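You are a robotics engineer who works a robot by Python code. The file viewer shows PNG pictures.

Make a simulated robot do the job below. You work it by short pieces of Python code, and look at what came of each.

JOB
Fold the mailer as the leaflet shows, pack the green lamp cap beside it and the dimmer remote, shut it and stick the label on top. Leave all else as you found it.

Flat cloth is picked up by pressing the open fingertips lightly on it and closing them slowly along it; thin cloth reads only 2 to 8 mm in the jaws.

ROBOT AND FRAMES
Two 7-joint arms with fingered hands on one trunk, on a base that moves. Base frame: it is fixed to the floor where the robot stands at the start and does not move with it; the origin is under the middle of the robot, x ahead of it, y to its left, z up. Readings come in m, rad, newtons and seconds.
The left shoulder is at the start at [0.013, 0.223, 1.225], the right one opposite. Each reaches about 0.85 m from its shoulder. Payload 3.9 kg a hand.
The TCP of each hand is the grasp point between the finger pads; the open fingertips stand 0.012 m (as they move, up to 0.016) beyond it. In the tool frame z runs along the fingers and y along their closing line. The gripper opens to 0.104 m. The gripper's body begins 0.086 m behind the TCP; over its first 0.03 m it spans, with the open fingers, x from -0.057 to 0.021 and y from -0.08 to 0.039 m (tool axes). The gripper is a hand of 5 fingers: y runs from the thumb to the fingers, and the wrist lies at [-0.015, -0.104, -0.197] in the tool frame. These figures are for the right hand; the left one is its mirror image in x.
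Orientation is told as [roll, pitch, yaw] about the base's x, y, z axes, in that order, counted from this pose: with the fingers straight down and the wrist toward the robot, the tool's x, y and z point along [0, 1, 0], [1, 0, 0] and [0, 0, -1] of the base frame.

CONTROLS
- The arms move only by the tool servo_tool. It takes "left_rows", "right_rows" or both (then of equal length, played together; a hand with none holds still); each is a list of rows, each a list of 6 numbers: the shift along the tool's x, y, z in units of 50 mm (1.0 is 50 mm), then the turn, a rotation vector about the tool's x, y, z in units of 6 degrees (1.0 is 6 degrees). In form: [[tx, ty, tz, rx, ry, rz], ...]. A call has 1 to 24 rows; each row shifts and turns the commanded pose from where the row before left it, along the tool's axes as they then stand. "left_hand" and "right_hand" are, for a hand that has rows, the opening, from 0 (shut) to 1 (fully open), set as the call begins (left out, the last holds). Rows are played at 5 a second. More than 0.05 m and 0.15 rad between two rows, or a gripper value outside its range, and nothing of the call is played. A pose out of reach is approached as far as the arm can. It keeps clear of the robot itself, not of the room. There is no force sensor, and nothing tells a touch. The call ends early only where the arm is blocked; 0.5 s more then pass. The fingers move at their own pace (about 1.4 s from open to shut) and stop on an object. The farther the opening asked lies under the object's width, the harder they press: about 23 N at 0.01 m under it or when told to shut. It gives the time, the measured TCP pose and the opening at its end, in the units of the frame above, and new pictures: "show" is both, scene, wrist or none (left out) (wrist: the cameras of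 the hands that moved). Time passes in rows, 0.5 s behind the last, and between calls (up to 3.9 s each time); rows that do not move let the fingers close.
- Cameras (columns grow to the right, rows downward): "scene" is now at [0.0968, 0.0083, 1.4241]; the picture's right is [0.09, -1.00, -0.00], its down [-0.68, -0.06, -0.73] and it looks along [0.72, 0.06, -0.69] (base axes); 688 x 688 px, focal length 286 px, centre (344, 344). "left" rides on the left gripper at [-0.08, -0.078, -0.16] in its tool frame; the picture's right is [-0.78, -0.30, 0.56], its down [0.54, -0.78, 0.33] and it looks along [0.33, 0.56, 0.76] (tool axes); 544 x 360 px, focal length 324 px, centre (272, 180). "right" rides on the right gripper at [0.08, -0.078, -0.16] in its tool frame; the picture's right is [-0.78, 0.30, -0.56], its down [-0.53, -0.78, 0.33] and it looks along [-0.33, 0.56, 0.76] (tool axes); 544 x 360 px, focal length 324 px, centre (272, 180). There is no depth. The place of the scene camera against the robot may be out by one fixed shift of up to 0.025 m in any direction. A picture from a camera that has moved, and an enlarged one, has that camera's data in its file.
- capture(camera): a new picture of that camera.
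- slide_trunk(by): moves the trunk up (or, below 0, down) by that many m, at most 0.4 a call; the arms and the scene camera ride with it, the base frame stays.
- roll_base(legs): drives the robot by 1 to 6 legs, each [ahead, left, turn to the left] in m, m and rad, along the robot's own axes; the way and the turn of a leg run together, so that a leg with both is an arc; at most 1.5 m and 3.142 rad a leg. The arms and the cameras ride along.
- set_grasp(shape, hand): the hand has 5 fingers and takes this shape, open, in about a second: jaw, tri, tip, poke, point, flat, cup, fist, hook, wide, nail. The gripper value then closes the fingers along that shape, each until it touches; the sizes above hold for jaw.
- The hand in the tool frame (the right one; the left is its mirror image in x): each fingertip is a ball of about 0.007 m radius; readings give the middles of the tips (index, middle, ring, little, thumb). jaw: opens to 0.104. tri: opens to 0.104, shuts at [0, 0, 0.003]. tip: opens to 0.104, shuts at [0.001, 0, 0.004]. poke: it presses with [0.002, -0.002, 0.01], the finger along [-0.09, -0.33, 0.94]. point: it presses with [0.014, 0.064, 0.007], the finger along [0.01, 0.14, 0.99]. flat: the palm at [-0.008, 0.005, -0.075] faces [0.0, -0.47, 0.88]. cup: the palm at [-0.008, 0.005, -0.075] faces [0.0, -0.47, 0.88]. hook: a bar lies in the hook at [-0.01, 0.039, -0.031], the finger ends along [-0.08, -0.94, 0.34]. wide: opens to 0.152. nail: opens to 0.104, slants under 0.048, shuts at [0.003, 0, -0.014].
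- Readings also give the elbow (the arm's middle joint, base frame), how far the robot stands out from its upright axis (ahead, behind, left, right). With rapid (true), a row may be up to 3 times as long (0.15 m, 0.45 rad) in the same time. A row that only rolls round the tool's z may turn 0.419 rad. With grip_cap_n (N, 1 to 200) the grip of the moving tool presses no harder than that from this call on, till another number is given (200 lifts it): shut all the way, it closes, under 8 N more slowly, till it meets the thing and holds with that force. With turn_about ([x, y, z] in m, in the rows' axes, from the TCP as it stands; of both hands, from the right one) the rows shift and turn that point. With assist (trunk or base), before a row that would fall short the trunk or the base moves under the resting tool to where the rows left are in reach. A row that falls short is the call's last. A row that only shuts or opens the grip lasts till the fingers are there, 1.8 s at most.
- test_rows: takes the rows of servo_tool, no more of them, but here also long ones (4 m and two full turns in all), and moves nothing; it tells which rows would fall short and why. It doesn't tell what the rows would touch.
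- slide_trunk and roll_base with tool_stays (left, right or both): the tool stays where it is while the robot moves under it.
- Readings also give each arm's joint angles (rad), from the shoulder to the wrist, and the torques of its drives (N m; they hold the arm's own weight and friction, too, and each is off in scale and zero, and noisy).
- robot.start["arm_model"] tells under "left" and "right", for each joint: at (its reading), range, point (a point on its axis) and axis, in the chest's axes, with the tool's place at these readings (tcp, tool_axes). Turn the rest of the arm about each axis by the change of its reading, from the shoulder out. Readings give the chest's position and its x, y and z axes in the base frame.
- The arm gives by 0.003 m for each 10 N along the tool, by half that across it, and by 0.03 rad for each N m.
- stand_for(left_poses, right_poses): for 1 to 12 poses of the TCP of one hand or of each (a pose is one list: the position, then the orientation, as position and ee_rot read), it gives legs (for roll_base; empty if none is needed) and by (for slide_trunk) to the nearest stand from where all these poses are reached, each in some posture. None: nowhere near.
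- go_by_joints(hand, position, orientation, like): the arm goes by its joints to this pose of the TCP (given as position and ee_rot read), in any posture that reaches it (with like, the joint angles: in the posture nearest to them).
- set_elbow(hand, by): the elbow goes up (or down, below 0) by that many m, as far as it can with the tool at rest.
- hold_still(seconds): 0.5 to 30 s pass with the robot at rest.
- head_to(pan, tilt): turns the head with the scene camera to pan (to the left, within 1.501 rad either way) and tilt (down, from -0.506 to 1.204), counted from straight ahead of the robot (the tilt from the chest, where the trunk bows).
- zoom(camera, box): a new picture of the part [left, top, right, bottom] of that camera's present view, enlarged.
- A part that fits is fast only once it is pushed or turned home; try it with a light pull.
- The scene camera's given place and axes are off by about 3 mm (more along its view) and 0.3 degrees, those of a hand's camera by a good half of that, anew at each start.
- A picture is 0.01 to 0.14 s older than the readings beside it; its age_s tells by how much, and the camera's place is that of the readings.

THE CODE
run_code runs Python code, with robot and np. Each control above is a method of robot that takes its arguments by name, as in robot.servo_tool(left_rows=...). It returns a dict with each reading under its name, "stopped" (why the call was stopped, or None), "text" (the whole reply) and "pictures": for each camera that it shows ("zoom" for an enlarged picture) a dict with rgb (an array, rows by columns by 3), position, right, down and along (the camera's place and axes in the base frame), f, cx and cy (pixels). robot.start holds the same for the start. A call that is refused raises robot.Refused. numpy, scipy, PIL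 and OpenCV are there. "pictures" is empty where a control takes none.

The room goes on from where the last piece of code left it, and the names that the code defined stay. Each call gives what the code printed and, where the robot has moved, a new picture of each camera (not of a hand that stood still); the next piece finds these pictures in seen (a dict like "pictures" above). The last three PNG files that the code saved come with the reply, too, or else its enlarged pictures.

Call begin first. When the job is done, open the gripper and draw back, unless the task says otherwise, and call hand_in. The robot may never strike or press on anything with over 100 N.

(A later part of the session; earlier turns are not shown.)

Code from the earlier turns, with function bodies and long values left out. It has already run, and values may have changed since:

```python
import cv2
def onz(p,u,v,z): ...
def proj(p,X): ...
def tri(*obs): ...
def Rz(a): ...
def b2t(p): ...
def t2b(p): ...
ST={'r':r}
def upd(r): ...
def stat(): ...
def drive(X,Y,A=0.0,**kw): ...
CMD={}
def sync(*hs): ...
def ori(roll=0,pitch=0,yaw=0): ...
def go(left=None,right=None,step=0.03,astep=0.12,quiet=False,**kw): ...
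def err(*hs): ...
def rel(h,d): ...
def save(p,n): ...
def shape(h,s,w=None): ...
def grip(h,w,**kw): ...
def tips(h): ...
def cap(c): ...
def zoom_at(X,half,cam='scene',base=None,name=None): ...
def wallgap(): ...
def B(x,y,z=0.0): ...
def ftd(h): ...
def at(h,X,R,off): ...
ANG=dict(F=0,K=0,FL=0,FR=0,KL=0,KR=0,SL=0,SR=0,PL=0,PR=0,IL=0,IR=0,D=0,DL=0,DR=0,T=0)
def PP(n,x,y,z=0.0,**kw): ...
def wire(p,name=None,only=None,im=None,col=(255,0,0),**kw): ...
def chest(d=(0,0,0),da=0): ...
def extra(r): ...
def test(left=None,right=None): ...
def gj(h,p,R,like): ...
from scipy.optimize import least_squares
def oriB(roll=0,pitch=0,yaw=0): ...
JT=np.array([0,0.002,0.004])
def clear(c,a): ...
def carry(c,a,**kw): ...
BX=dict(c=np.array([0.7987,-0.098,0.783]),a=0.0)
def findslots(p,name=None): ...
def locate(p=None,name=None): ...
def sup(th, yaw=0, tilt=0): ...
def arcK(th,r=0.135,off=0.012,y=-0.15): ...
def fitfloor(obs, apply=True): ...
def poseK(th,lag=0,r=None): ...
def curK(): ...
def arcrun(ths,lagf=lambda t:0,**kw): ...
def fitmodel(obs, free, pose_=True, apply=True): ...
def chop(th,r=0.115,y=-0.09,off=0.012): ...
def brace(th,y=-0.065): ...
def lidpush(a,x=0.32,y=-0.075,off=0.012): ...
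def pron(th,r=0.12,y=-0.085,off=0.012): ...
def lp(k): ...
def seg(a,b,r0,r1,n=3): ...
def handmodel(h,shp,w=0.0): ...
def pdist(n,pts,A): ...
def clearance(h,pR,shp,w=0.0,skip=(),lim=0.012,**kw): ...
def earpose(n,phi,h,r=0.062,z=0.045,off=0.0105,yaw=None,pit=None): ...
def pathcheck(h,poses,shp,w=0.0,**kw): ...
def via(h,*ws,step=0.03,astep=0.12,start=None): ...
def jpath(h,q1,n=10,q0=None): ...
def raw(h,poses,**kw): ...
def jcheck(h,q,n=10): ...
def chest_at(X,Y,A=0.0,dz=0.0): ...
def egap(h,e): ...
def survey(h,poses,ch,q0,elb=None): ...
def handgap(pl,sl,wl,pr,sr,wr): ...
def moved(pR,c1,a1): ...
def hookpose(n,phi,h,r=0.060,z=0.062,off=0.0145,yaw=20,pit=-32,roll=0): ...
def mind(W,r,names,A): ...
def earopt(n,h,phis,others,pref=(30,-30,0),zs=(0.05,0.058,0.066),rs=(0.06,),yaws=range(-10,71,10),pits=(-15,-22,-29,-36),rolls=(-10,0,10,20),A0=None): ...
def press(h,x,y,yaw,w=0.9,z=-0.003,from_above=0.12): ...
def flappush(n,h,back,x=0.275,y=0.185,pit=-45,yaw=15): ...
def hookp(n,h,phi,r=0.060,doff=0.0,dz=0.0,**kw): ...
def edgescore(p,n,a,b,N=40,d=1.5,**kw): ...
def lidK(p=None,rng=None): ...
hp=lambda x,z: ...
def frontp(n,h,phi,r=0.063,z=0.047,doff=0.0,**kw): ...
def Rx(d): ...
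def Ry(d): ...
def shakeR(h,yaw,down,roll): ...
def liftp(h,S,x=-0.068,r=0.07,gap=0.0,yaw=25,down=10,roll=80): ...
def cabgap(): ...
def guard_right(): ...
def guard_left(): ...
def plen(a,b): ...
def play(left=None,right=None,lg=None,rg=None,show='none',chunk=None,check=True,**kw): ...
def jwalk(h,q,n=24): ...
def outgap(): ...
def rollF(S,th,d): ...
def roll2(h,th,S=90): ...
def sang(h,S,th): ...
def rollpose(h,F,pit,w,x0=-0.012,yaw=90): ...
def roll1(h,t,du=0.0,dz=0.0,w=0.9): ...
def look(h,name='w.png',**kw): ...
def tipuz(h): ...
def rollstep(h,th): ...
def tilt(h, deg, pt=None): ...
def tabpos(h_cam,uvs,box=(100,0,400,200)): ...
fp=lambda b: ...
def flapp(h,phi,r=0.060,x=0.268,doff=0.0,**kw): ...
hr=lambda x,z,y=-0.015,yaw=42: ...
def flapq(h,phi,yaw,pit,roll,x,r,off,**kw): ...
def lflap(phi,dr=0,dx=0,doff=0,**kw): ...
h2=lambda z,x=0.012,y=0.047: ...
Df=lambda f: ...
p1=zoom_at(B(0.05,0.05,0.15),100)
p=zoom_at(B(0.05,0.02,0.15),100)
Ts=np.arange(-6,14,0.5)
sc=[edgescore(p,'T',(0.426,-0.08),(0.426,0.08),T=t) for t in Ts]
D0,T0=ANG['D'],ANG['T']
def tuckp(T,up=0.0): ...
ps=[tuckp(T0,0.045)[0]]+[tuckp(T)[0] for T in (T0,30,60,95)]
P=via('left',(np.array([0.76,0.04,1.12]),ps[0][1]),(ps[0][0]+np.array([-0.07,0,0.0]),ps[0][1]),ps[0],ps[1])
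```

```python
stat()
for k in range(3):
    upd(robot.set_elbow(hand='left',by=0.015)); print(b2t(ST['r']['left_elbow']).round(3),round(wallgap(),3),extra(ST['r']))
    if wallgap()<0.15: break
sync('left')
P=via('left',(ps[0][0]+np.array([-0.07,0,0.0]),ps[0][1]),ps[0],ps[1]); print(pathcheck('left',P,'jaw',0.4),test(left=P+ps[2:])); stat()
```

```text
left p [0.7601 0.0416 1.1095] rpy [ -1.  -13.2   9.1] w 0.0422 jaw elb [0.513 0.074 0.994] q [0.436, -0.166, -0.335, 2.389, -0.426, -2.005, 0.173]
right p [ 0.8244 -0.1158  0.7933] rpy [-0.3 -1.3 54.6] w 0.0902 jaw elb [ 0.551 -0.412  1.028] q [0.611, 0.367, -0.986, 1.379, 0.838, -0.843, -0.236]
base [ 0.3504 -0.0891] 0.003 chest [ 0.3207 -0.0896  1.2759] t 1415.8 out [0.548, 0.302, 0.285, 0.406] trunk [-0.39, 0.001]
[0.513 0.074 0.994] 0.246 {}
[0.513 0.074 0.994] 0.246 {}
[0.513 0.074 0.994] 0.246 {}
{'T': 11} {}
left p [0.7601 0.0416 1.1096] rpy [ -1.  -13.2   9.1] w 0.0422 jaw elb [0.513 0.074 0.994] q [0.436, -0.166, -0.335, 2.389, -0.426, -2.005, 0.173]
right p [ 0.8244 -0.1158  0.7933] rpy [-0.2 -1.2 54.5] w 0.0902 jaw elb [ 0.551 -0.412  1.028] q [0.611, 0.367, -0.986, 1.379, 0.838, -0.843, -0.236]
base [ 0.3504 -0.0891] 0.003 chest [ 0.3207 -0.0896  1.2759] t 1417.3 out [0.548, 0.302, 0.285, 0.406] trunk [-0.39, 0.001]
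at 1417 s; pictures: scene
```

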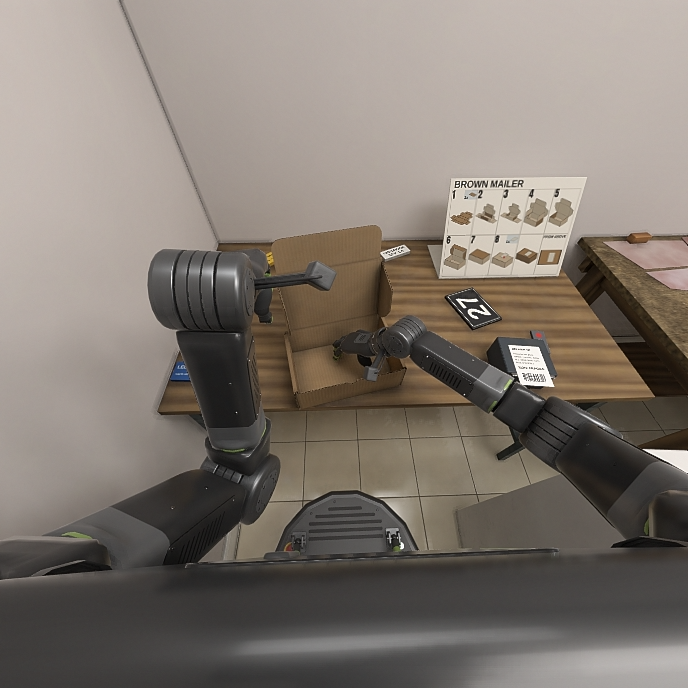

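```python
P=via('left',(np.array([0.83,0.03,1.14]),ori(0,-14,10)),ps[0],ps[1]); print(pathcheck('left',P,'jaw',0.4),test(left=P+ps[2:]))
play(left=P); err('left'); stat()
```

```text
{'T': 11} {}
left at [ 0.9408 -0.0248  1.1006] err mm [ 2.5 -1.6 -0.8] deg [ 0.   0.1 -0.2] w 0.0422 elb [0.63  0.143 1.092]
left p [ 0.9408 -0.0248  1.1006] rpy [  0.1 -11.9  12.3] w 0.0422 jaw elb [0.63  0.143 1.092] q [0.927, 0.052, -0.641, 1.588, -0.035, -1.717, 0.768]
right p [ 0.8249 -0.115   0.7939] rpy [-0.3 -1.2 54.5] w 0.09 jaw elb [ 0.549 -0.411  1.027] q [0.609, 0.367, -0.986, 1.377, 0.838, -0.84, -0.237]
base [ 0.3504 -0.0891] 0.003 chest [ 0.3205 -0.0891  1.2769] t 1420.9 out [0.645, 0.301, 0.294, 0.406] trunk [-0.39, 0.001]
at 1421 s; pictures: scene, left
```

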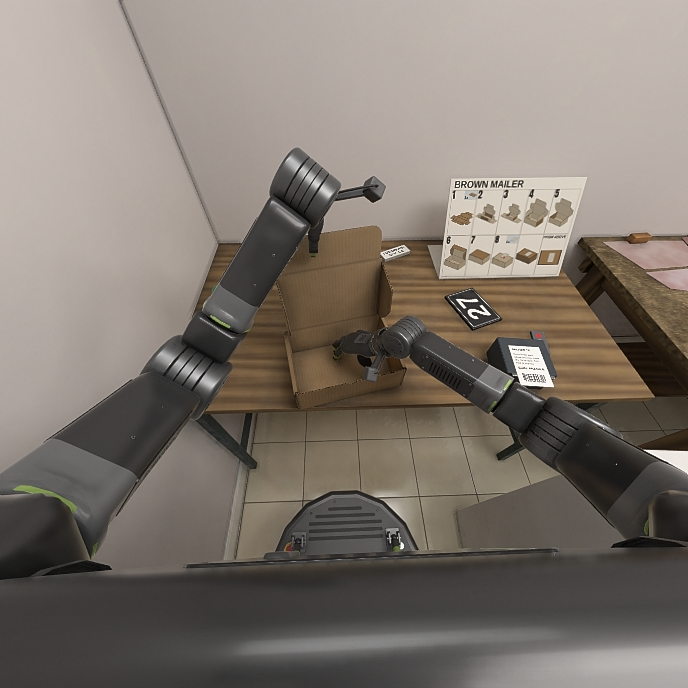

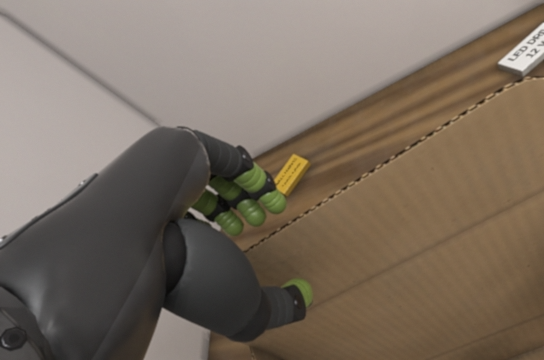

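```python
play(left=[CMD['left']]*12,lg=0.0); print(ftd('left').round(4))
play(left=[tuckp(T)[0] for T in np.linspace(T0,45,11)[1:]]); err('left','right')
p=zoom_at(B(0.05,0.0,0.2),110); wire(p,'w.png',only=['F','K','D','T','DL','DR'],T=45,D=tuckp(45)[1])
```

```text
[[-0.0044  0.0024  0.0027]
 [ 0.0101  0.0039  0.0028]
 [ 0.0284  0.0039 -0.0002]
 [ 0.0435  0.0065 -0.0127]
 [-0.0003 -0.0098  0.0033]]
left at [ 0.8818 -0.037   1.0959] err mm [ 0.5 -1.2  6.9] deg [ 0.6 -0.1 -0.4] w 0.0 elb [0.568 0.187 1.027]
right at [ 0.8247 -0.1149  0.7933] err mm [3.  2.1 9.3] deg [ 0.7 -0.9  0. ] w 0.0906 elb [ 0.547 -0.411  1.028]
at 1428 s; pictures: scene, left, w.png
```

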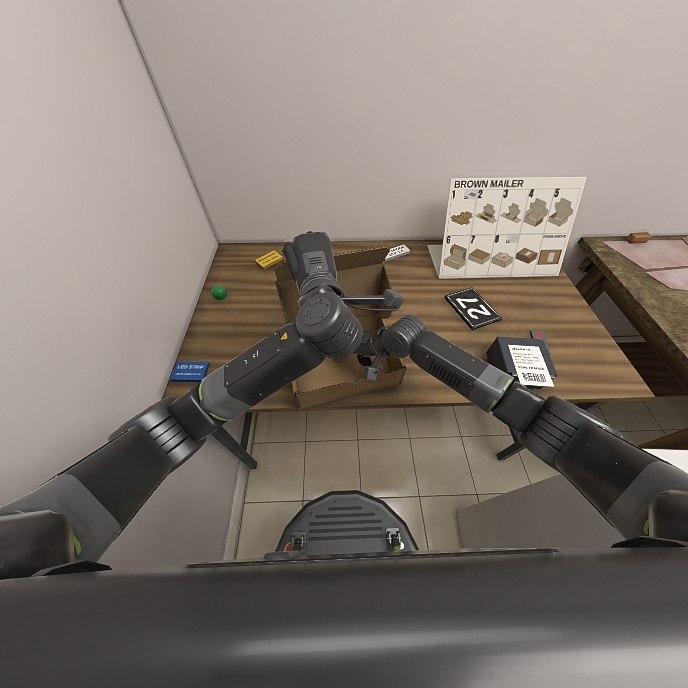

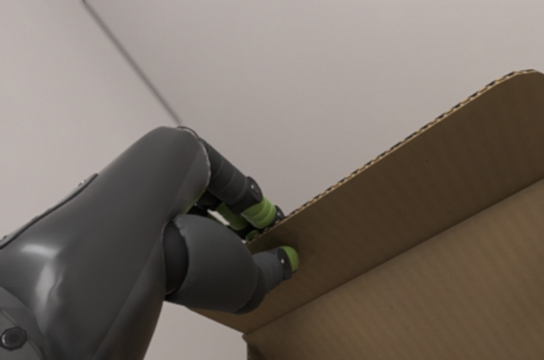

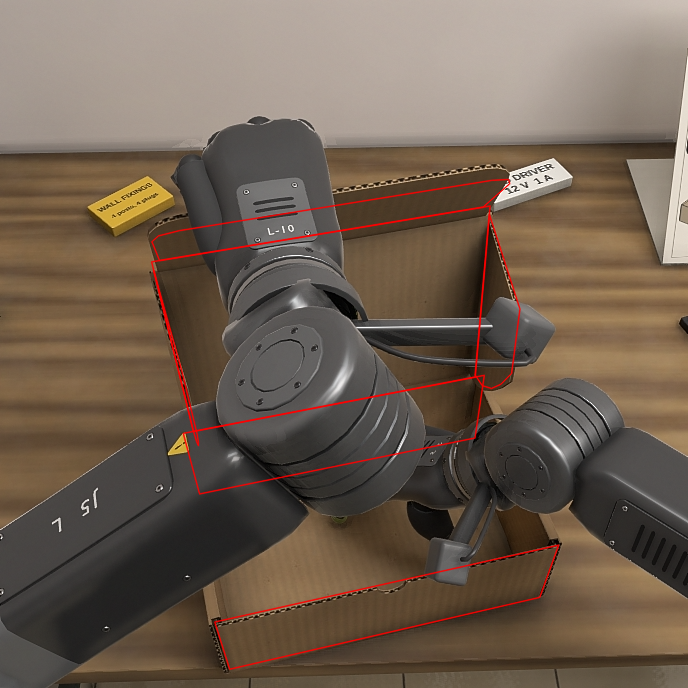

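```python
play(left=[tuckp(T)[0] for T in np.linspace(45,70,7)[1:]]); err('left')
play(left=[tuckp(T)[0] for T in np.linspace(70,95,7)[1:]]); err('left','right')
p=zoom_at(B(0.05,0.0,0.2),110); wire(p,'w.png',only=['F','K','D','T','DL','DR'],T=95,D=0)
```

```text
left at [ 0.856  -0.0419  1.0711] err mm [-0.6 -0.5  4.9] deg [ 0.2 -0.4 -0.5] w 0.0 elb [0.541 0.205 1.011]
left at [ 0.8433 -0.0431  1.0453] err mm [-1.1  0.9  7.4] deg [ 0.2 -1.3 -0. ] w 0.0 elb [0.523 0.209 1.002]
right at [ 0.8245 -0.1149  0.7933] err mm [2.8 2.1 9.3] deg [ 0.7 -0.9  0. ] w 0.0908 elb [ 0.547 -0.411  1.028]
at 1431 s; pictures: scene, left, w.png
```

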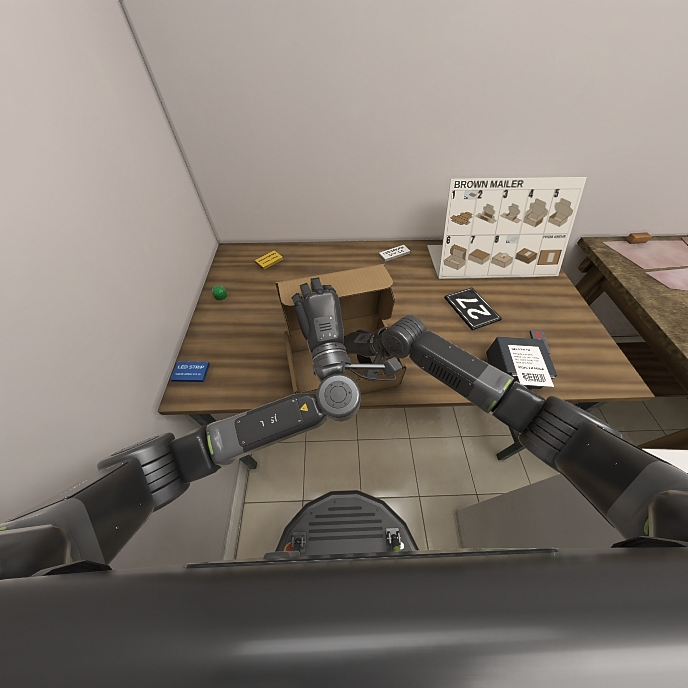

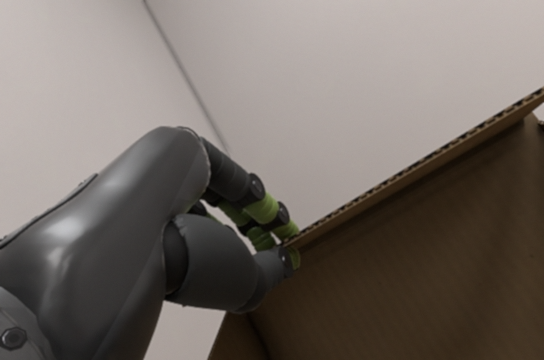

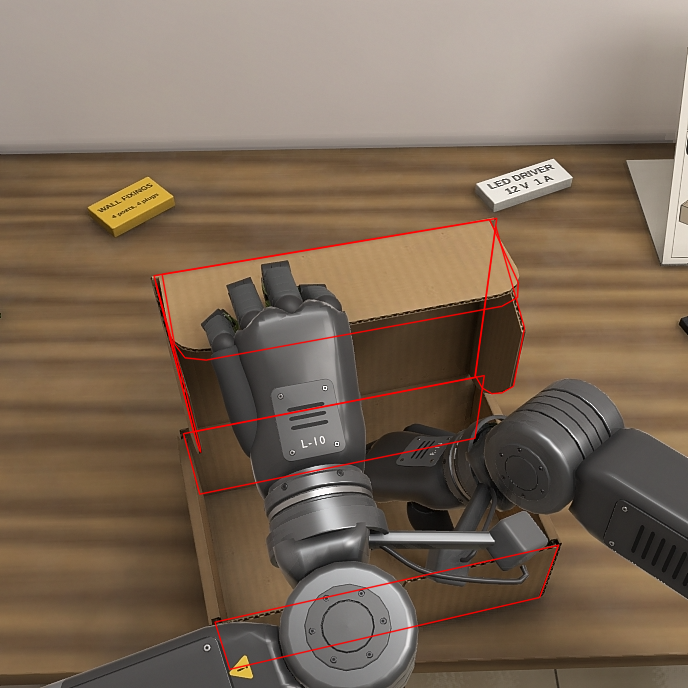

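```python
play(left=[tuckp(T)[0] for T in np.linspace(88,58,6)])
play(left=[CMD['left']]*3,lg=0.4)
go(left=CMD['left'][0]-CMD['left'][1][:,2]*0.06,step=0.015)
go(left=(np.array([0.80,0.08,1.10]),ori(0,-35,-15)),step=0.02)
go(right=rel('right',(0,0,0.022)),quiet=True); grip('right',0.3)
P=via('right',rel('right',(-0.035,-0.005,0.11)),(np.array([0.72,-0.33,1.02]),ori(0,-15,30))); print(pathcheck('right',P,'jaw',0.3,lim=0.02,T=50)); play(right=P)
p=zoom_at(B(0.03,0.0,0.15),105); wire(p,'w.png',only=['F','K','D','T','DL','DR'],T=50,D=-3); save(p,'z.png')
```

```text
left at [ 0.8223 -0.0502  1.1128] err mm [ 2.5 -0.7 -0.7] deg [ 0.2 -0.1 -0. ] w 0.0407 elb [0.548 0.185 1.01 ]
left elbow gap 0.045 -> 0.080
left elbow gap 0.045 -> 0.111
left elbow gap 0.050 -> 0.161
left at [0.8029 0.0794 1.0992] err mm [ 2.9 -0.6 -0.8] deg [ 0.1  0.  -0.1] w 0.0407 elb [0.438 0.206 0.966]
{}
at 1452 s; pictures: scene, right, left, w.png, z.png
```

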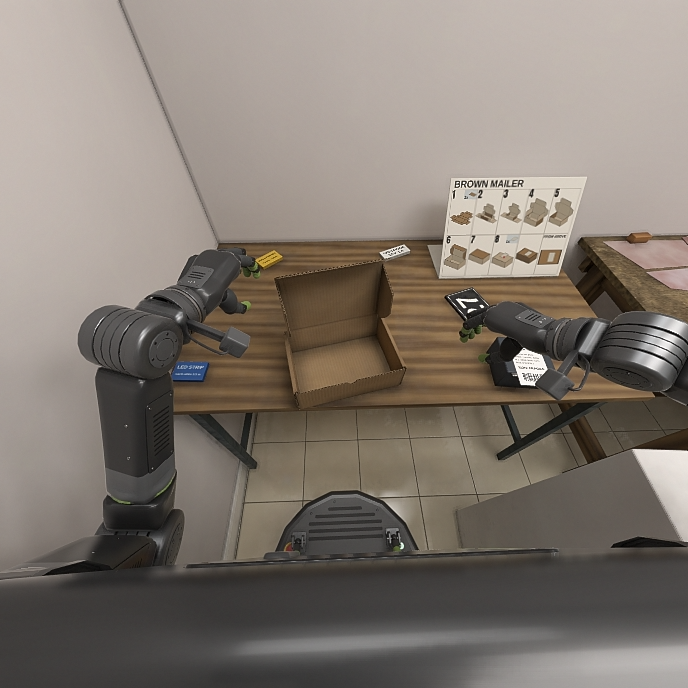

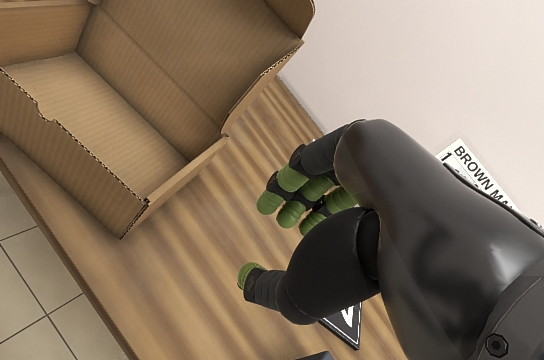

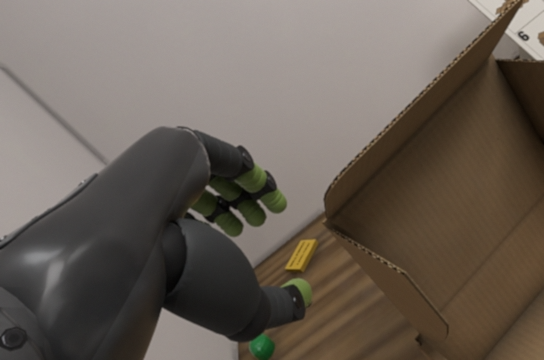

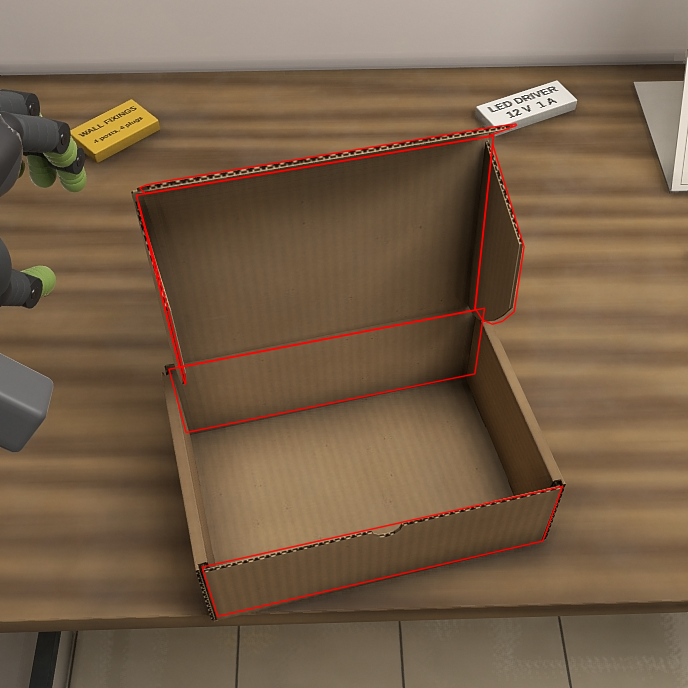

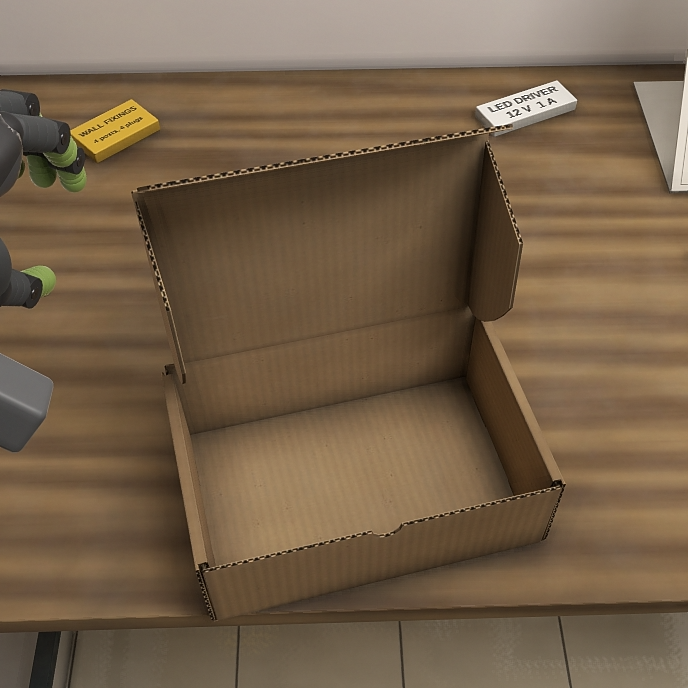

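```python
ANG.update(T=51,D=-3)
go(left=(np.array([0.90,0.16,1.0]),ori(0,-35,-5)),step=0.02)
go(right=(np.array([0.80,-0.56,1.02]),ori(0,-25,-10)))
pl=cap('left'); pr=cap('right'); ps_=cap('scene')
c=proj(pl,t2b(np.array([1.112,0.312,0.80]))); print(c)
zl=zoom_at(np.array([1.112,0.312,0.80]),60,'left',name='a.png')
zr=zoom_at(np.array([0.90,-0.63,0.79]),110,'right',name='b.png')
stat()
```

```text
left at [0.9017 0.1626 0.9998] err mm [ 1.7  2.6 -0.2] deg [ 0.2 -0.   0. ] w 0.0407 elb [0.432 0.211 0.964]
right at [ 0.8004 -0.5609  1.0222] err mm [ 0.4 -0.9  2.2] deg [-0.1 -0.1 -0.1] w 0.031 elb [ 0.377 -0.637  1.3  ]
[281.304  302.0459]
left p [0.9017 0.1626 0.9996] rpy [  0.2 -35.   -5.1] w 0.0407 jaw elb [0.432 0.211 0.964] q [0.173, 0.239, 0.009, 1.937, 0.272, -0.841, -0.003]
right p [ 0.8004 -0.5609  1.0222] rpy [ -0.1 -25.2 -10. ] w 0.031 jaw elb [ 0.377 -0.637  1.3  ] q [0.192, 1.679, -0.688, 2.025, 0.016, -0.546, 1.721]
base [ 0.3504 -0.0891] 0.003 chest [ 0.3224 -0.0897  1.2744] t 1459.1 out [0.593, 0.302, 0.357, 0.617] trunk [-0.39, 0.001]
at 1459 s; pictures: scene, right, left, a.png, b.png
```

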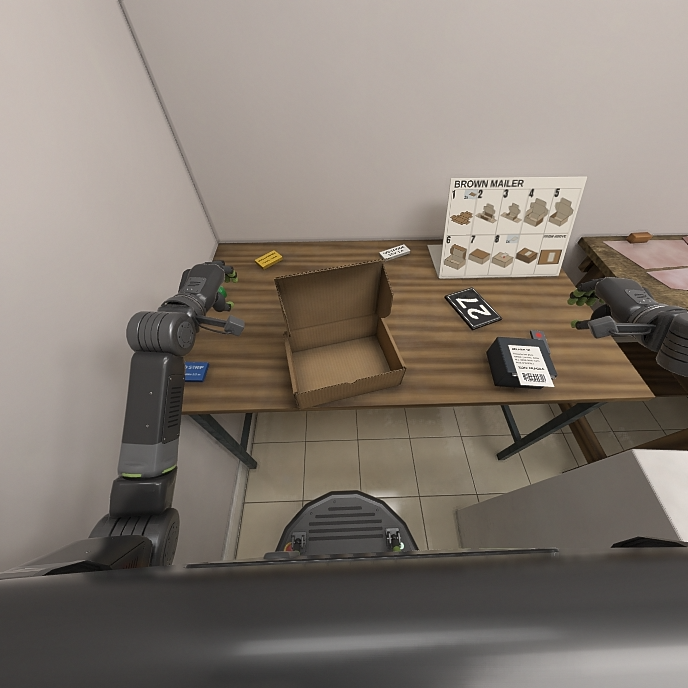

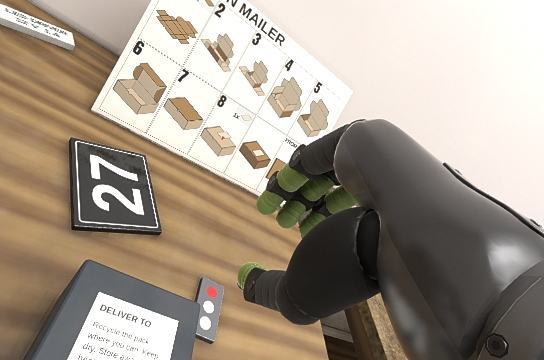

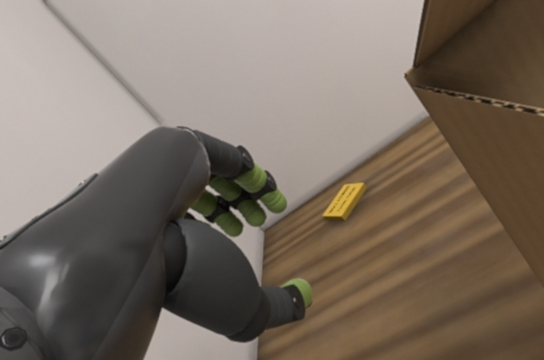

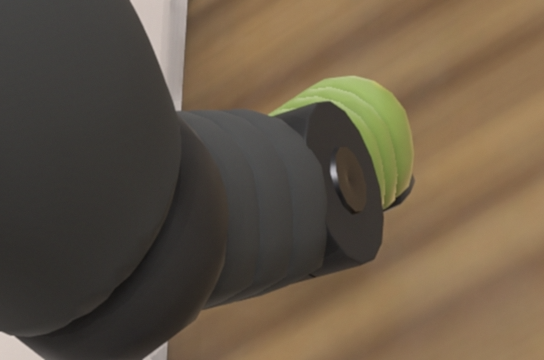

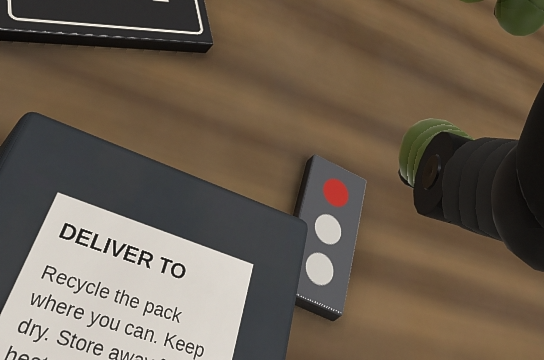

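```python
zr1=zr
go(right=(np.array([0.86,-0.72,0.98]),ori(0,-10,0)))
zr2=zoom_at(np.array([0.89,-0.67,0.79]),110,'right',name='b.png')
go(left=(np.array([0.95,0.21,0.93]),ori(15,-35,12)),step=0.02)
zl=zoom_at(np.array([1.112,0.312,0.80]),80,'left',name='a.png')
stat(); print(outgap())
```

```text
right at [ 0.8604 -0.7186  0.9821] err mm [0.4 1.4 2.1] deg [-0.1  0.  -0.1] w 0.031 elb [ 0.445 -0.612  1.169]
left at [0.952  0.2106 0.9308] err mm [2.  0.6 0.8] deg [-0.2  0.1 -0.1] w 0.0407 elb [0.472 0.164 0.971]
left p [0.952  0.2106 0.9308] rpy [ 14.8 -34.8  12. ] w 0.0407 jaw elb [0.472 0.164 0.971] q [0.286, 0.094, -0.103, 1.566, -0.644, -0.764, 0.555]
right p [ 0.8611 -0.7184  0.9815] rpy [-0.  -9.9 -0.1] w 0.031 jaw elb [ 0.445 -0.612  1.174] q [0.513, 1.18, -0.363, 1.052, 1.534, -0.798, -0.487]
base [ 0.3504 -0.0891] 0.003 chest [ 0.3227 -0.091   1.2772] t 1464.4 out [0.642, 0.3, 0.346, 0.698] trunk [-0.39, 0.001]
0.13107928295520832
at 1464 s; pictures: scene, right, left, b.png, a.png
```

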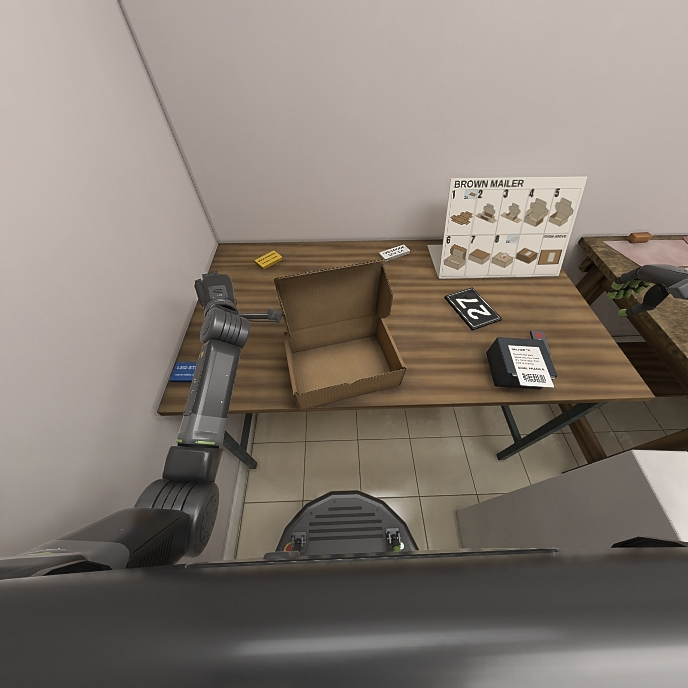

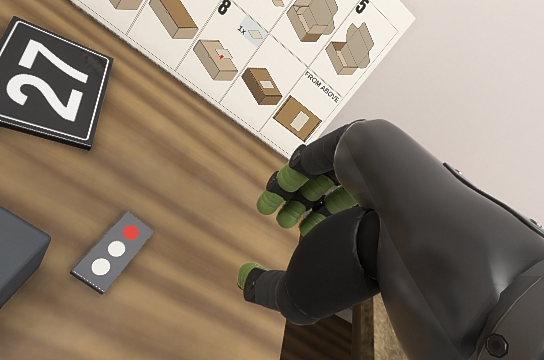

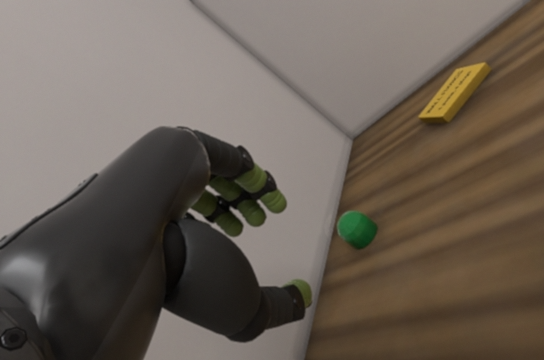

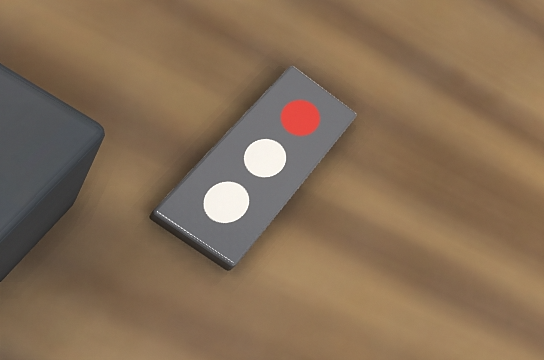

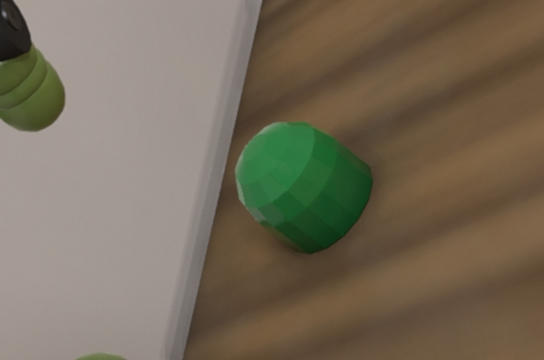

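```python
bt=[]
for a,b in (((336,193),(300,118)),((328,229),(265,158)),((319,269),(226,202))):
    X,e=tri((zr1,*a),(zr2,*b)); bt.append(b2t(X)); print(b2t(X).round(4),np.round(e,4))
zt=np.mean([b[2] for b in bt])
Cn=np.array([b2t(onz(zr2,*uv,zt)) for uv in ((292,66),(357,115),(234,264),(157,211))]); print(Cn.round(4))
rc=Cn.mean(0); d=(Cn[0]+Cn[1]-Cn[2]-Cn[3])/2; print('centre',rc,'len',np.linalg.norm(d),'yaw',np.degrees(np.arctan2(d[1],d[0])),'w',np.linalg.norm(Cn[0]-Cn[1]))
# dispenser corner
print('disp',b2t(tri((zr1,306,224),(zr2,103,130))[0]).round(4),b2t(onz(zr2,72,205,0.78)).round(4))
im=zl['rgb'].astype(int); m=((im[...,1]>im[...,0]*1.6)&(im[...,1]>im[...,2]*1.2)).astype(np.uint8); m[:, :200]=0
cnt=max(cv2.findContours(m,cv2.RETR_EXTERNAL,cv2.CHAIN_APPROX_NONE)[0],key=len)[:,0]+0.5
def capsil(x):
    cx,cy,R_,hc,hd=x; a=np.linspace(0,2*np.pi,32,endpoint=False); P=[]
    for t in np.linspace(0,np.pi/2,7): P+=[(cx+R_*np.cos(t)*np.cos(u),cy+R_*np.cos(t)*np.sin(u),0.78+hc+hd*np.sin(t)) for u in a]
    P+=[(cx+R_*np.cos(u),cy+R_*np.sin(u),0.78) for u in a]
    return np.array([proj(zl,t2b(np.array(q))) for q in P])
dirs=np.array([[np.cos(a),np.sin(a)] for a in np.linspace(0,2*np.pi,36,endpoint=False)])
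s=least_squares(lambda x:(capsil(x)@dirs.T).max(0)-(cnt@dirs.T).max(0),[1.112,0.312,0.02,0.02,0.018],x_scale=0.01); print(s.x.round(4),np.abs(s.fun).max())
```

```text
[ 0.9192 -0.6669  0.7887] [0.0006 0.0006]
[ 0.8975 -0.6632  0.7883] [0.0005 0.0005]
[ 0.8755 -0.6594  0.7878] [0.0006 0.0006]
[[ 0.9396 -0.6526  0.7883]
 [ 0.9337 -0.6872  0.7883]
 [ 0.8568 -0.6734  0.7883]
 [ 0.8627 -0.6402  0.7883]]
centre [ 0.8982 -0.6634  0.7883] len 0.07795434222350756 yaw -9.697587184279005 w 0.03507181026478793
disp [ 0.8565 -0.6144  0.8521] [ 0.8555 -0.6154  0.78  ]
[1.1121 0.3042 0.0194 0.0193 0.018 ] 1.334874507026285
at 1464 s; pictures: none, as the robot has not moved
```

```python
capc=np.array([1.1121,0.3042,0.7935])
for roll,pit,yaw in ((12,-8,0),(15,-8,8),(10,-10,15)):
    R=ori(roll,pit,yaw); g=at('left',capc,R,[0.001,0,0.0035])
    Pm,rm=handmodel('left','jaw',0.6); W=g[0]+Pm@R.T; wr=g[0]+R@np.array([0.015,-0.104,-0.197])
    print(roll,pit,yaw,'wall',round((0.386-W[:,1]-rm).min(),3),'table',round((W[:,2]-rm-0.78).min(),4),'wrist',wr.round(3))
    survey('left',[g],chest_at(0.47,-0.09,0),[0.8,0.3,-0.2,1.0,0,-1.0,0.3])
for x,y,yaw in ((0.0,0.03,-12),(0.005,0.035,-25)):
    g=at('left',B(x,y,0.0145),Rz(BX['a']+np.radians(yaw))@ori(12,-8,0),[0.001,0,0.0035]); print(clearance('left',g,'jaw',0.6,lim=0.03))
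    survey('left',[g],chest_at(0.40,-0.09,0),[0.4,0.3,-0.5,1.6,0,-1.2,0.3])
```

```text
12 -8 0 wall 0.039 table 0.0008 wrist [0.981 0.276 0.976]
[ 0.67  0.36 -0.27  0.75  0.27 -0.59 -0.03] 0.0 0.0 elb [0.689 0.242 1.048] gap 0.078 wr [0.981 0.276 0.976]
15 -8 8 wall 0.036 table 0.0008 wrist [0.988 0.248 0.974]
[ 0.68  0.3  -0.26  0.75 -0.05 -0.66  0.27] 0.0 0.0 elb [0.694 0.224 1.046] gap 0.096 wr [0.988 0.248 0.975]
10 -10 15 wall 0.03 table -0.0005 wrist [0.985 0.248 0.972]
[ 0.66  0.29 -0.21  0.76 -0.11 -0.66  0.41] 0.0 0.0 elb [0.691 0.221 1.041] gap 0.099 wr [0.985 0.248 0.972]
{'floor': (2, (0, -39, 3)), 'F': (23, (0, -40, -62)), 'table': 5}
[ 0.14  0.01 -0.77  1.63 -0.59 -1.3   0.78] 0.0 0.0 elb [0.472 0.122 0.956] gap 0.198 wr [ 0.688 -0.089  0.98 ]
{'floor': (2, (0, -39, 3)), 'F': (28, (0, -35, -81)), 'K': (26, (46, 49, -55)), 'D': (26, (46, 49, -55)), 'table': 5}
[ 0.12  0.1  -0.74  1.7  -0.43 -1.15  0.57] 0.0 0.0 elb [0.467 0.152 0.955] gap 0.168 wr [ 0.688 -0.053  0.98 ]
at 1464 s; pictures: none, as the robot has not moved
```

```python
go(right=(np.array([0.78,-0.62,1.0]),ori(0,-10,0)),quiet=True)
r=drive(0.47,-0.09,0.0); print(r.get('stopped')); sync(); stat()
capc=np.array([1.1121,0.3042,0.7950]); Rc=ori(14,-7,5); gc=at('left',capc,Rc,[0.0015,0,0.0035])
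grip('left',0.62)
hv=(gc[0]+np.array([-0.005,-0.015,0.06]),Rc)
P=via('left',(hv[0]+np.array([-0.02,-0.04,0.04]),Rc),hv,step=0.015,astep=0.06); print(test(left=P+[gc]))
for i in range(0,len(P),3):
    play(left=P[i:i+3],check=False)
    if outgap()<0.02: raise RuntimeError('wall %.3f'%outgap())
err('left'); print(outgap())
zl=zoom_at(capc,90,'left',name='a.png')
sil=capsil(s.x); im=zl['rgb'].copy(); cv2.polylines(im,[cv2.convexHull(np.round(sil-.5).astype(np.int32))],True,(255,0,0),1); save(im,'a.png')
```

```text
None
left p [1.076  0.2087 0.9298] rpy [ 15.  -34.9  11.9] w 0.0407 jaw elb [0.595 0.164 0.967] q [0.286, 0.094, -0.103, 1.567, -0.641, -0.764, 0.553]
right p [ 0.906  -0.622   1.0018] rpy [-0.  -9.8 -0.1] w 0.031 jaw elb [ 0.509 -0.633  1.34 ] q [-0.068, 1.792, -0.475, 1.737, 1.422, -0.197, 0.354]
base [ 0.4706 -0.0865] 0.004 chest [ 0.4454 -0.0915  1.2759] t 1467.6 out [0.642, 0.3, 0.346, 0.612] trunk [-0.391, 0.001]
{}
left at [1.1076 0.2872 0.8579] err mm [ 0.6  0.4 -0.1] deg [-0.2 -0.2  0.1] w 0.0639 elb [0.679 0.235 1.033]
0.050445007713047274
at 1473 s; pictures: scene, right, left, a.png
```

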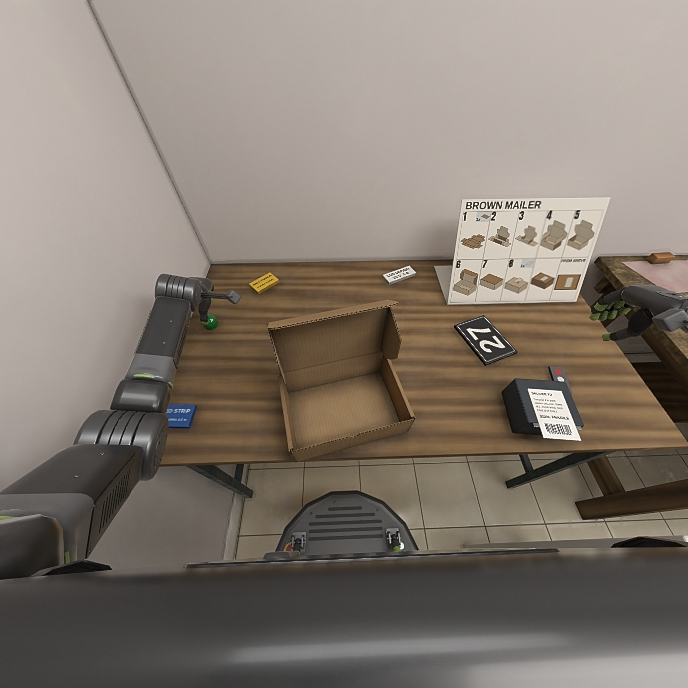

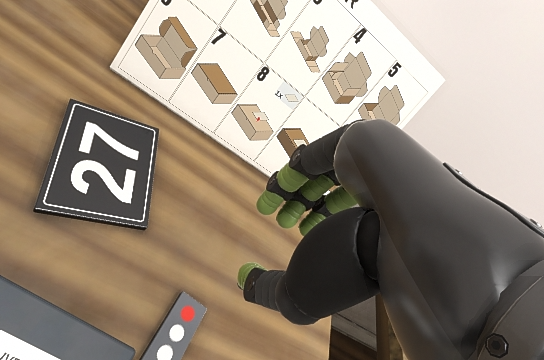

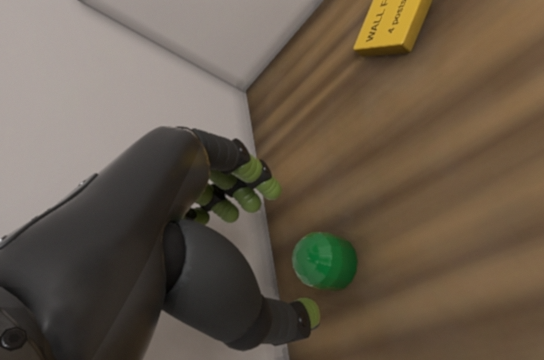

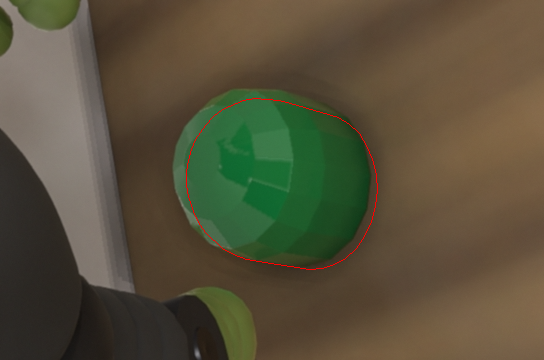

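```python
im=zl['rgb'].astype(int); m=((im[...,1]>im[...,0]*1.35)&(im[...,2]>im[...,0]*0.9)).astype(np.uint8); m[:, :160]=0; m[285:]=0
cnt=max(cv2.findContours(m,cv2.RETR_EXTERNAL,cv2.CHAIN_APPROX_NONE)[0],key=len)[:,0]+0.5
s=least_squares(lambda x:(capsil(x)@dirs.T).max(0)-(cnt@dirs.T).max(0),s.x,x_scale=0.01); print(s.x.round(4),np.abs(s.fun).max())
capc=np.array([s.x[0],s.x[1],0.7950]); gc=at('left',capc,Rc,[0.0015,0,0.0035])
if np.linalg.norm(capc[:2]-[1.112,0.304])<0.008:
    go(left=(gc[0]+np.array([0,-0.003,0.025]),Rc),step=0.012,quiet=True); print(outgap())
    go(left=gc,step=0.006); print(outgap(),tips('left').round(4))
    save(cap('left'),'l0.png')
    play(left=[gc]*10,lg=0.0,grip_cap_n=10); print(ST['r']['left_width'],ftd('left').round(4))
    go(left=rel('left',(0,-0.005,0.03)),step=0.008); print(ST['r']['left_width'])
```

```text
[1.1138 0.3051 0.0186 0.0233 0.0165] 5.062111668994419
0.03644500771304726
left at [1.1135 0.3034 0.7987] err mm [-0.1  0.6  0.7] deg [-0.2 -0.1 -0. ] w 0.0639 elb [0.693 0.227 1.042]
0.03344500771304726 [[1.1525 0.3007 0.7985]
 [1.1517 0.3177 0.8024]
 [1.1483 0.334  0.8103]
 [1.1488 0.3451 0.825 ]
 [1.0746 0.3008 0.7914]]
0.0349 [[-0.0065  0.0239  0.0033]
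 [ 0.0113  0.024   0.0035]
 [ 0.0276  0.0185 -0.0001]
 [ 0.042   0.0204 -0.0124]
 [ 0.0006 -0.027   0.0023]]
left at [1.1119 0.298  0.8302] err mm [-1.7  0.2  2.2] deg [-0.2 -0.1  0.1] w 0.0349 elb [0.686 0.231 1.038]
0.0349
at 1480 s; pictures: scene, left, l0.png
```

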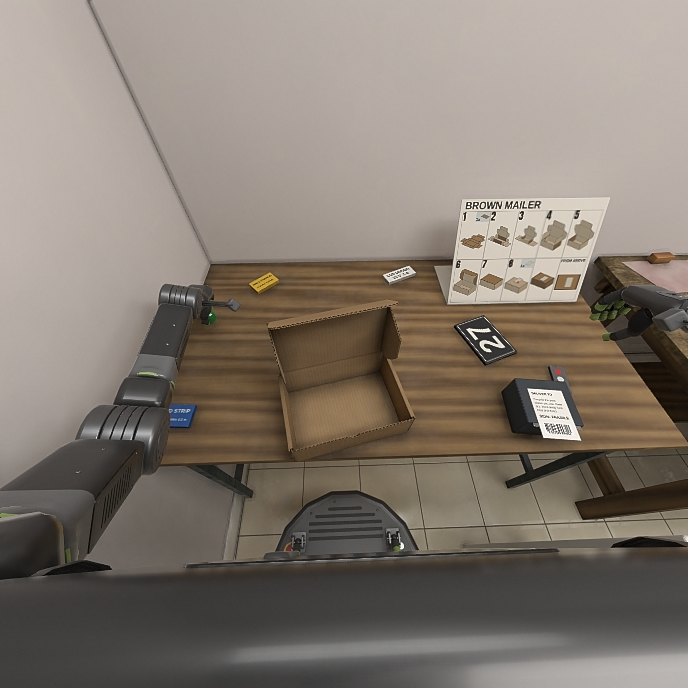

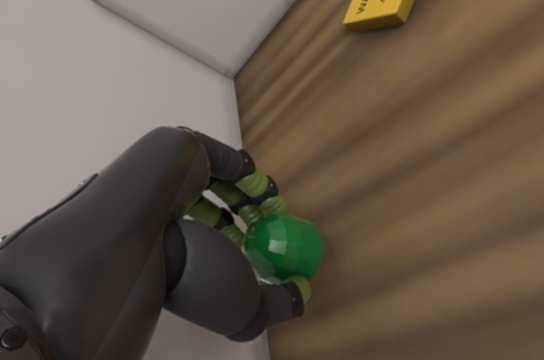

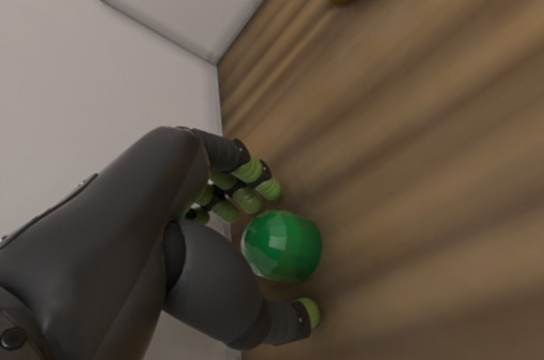

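```python
import inspect
stat()
print(BX, ANG)
```

```text
left p [1.1119 0.298  0.8302] rpy [13.8 -7.1  5.1] w 0.0349 jaw elb [0.686 0.231 1.038] q [0.641, 0.309, -0.175, 0.92, 0.049, -0.787, 0.094]
right p [ 0.9034 -0.6218  1.0009] rpy [-0.  -9.9 -0.1] w 0.031 jaw elb [ 0.51  -0.635  1.338] q [-0.068, 1.794, -0.476, 1.737, 1.428, -0.195, 0.351]
base [ 0.4706 -0.0864] 0.004 chest [ 0.445  -0.0911  1.276 ] t 1480.2 out [0.697, 0.301, 0.434, 0.612] trunk [-0.391, 0.001]
{'c': array([ 0.8252, -0.0893,  0.783 ]), 'a': np.float64(0.21854729339531567)} {'F': 89, 'K': 89, 'FL': 90, 'FR': 90, 'KL': 90, 'KR': 90, 'SL': 90, 'SR': 90, 'PL': 90, 'PR': 90, 'IL': 90, 'IR': 90, 'D': -3, 'DL': np.float64(94.50319989528452), 'DR': np.float64(91.97148775904664), 'T': 51}
at 1480 s; pictures: none, as the robot has not moved
```

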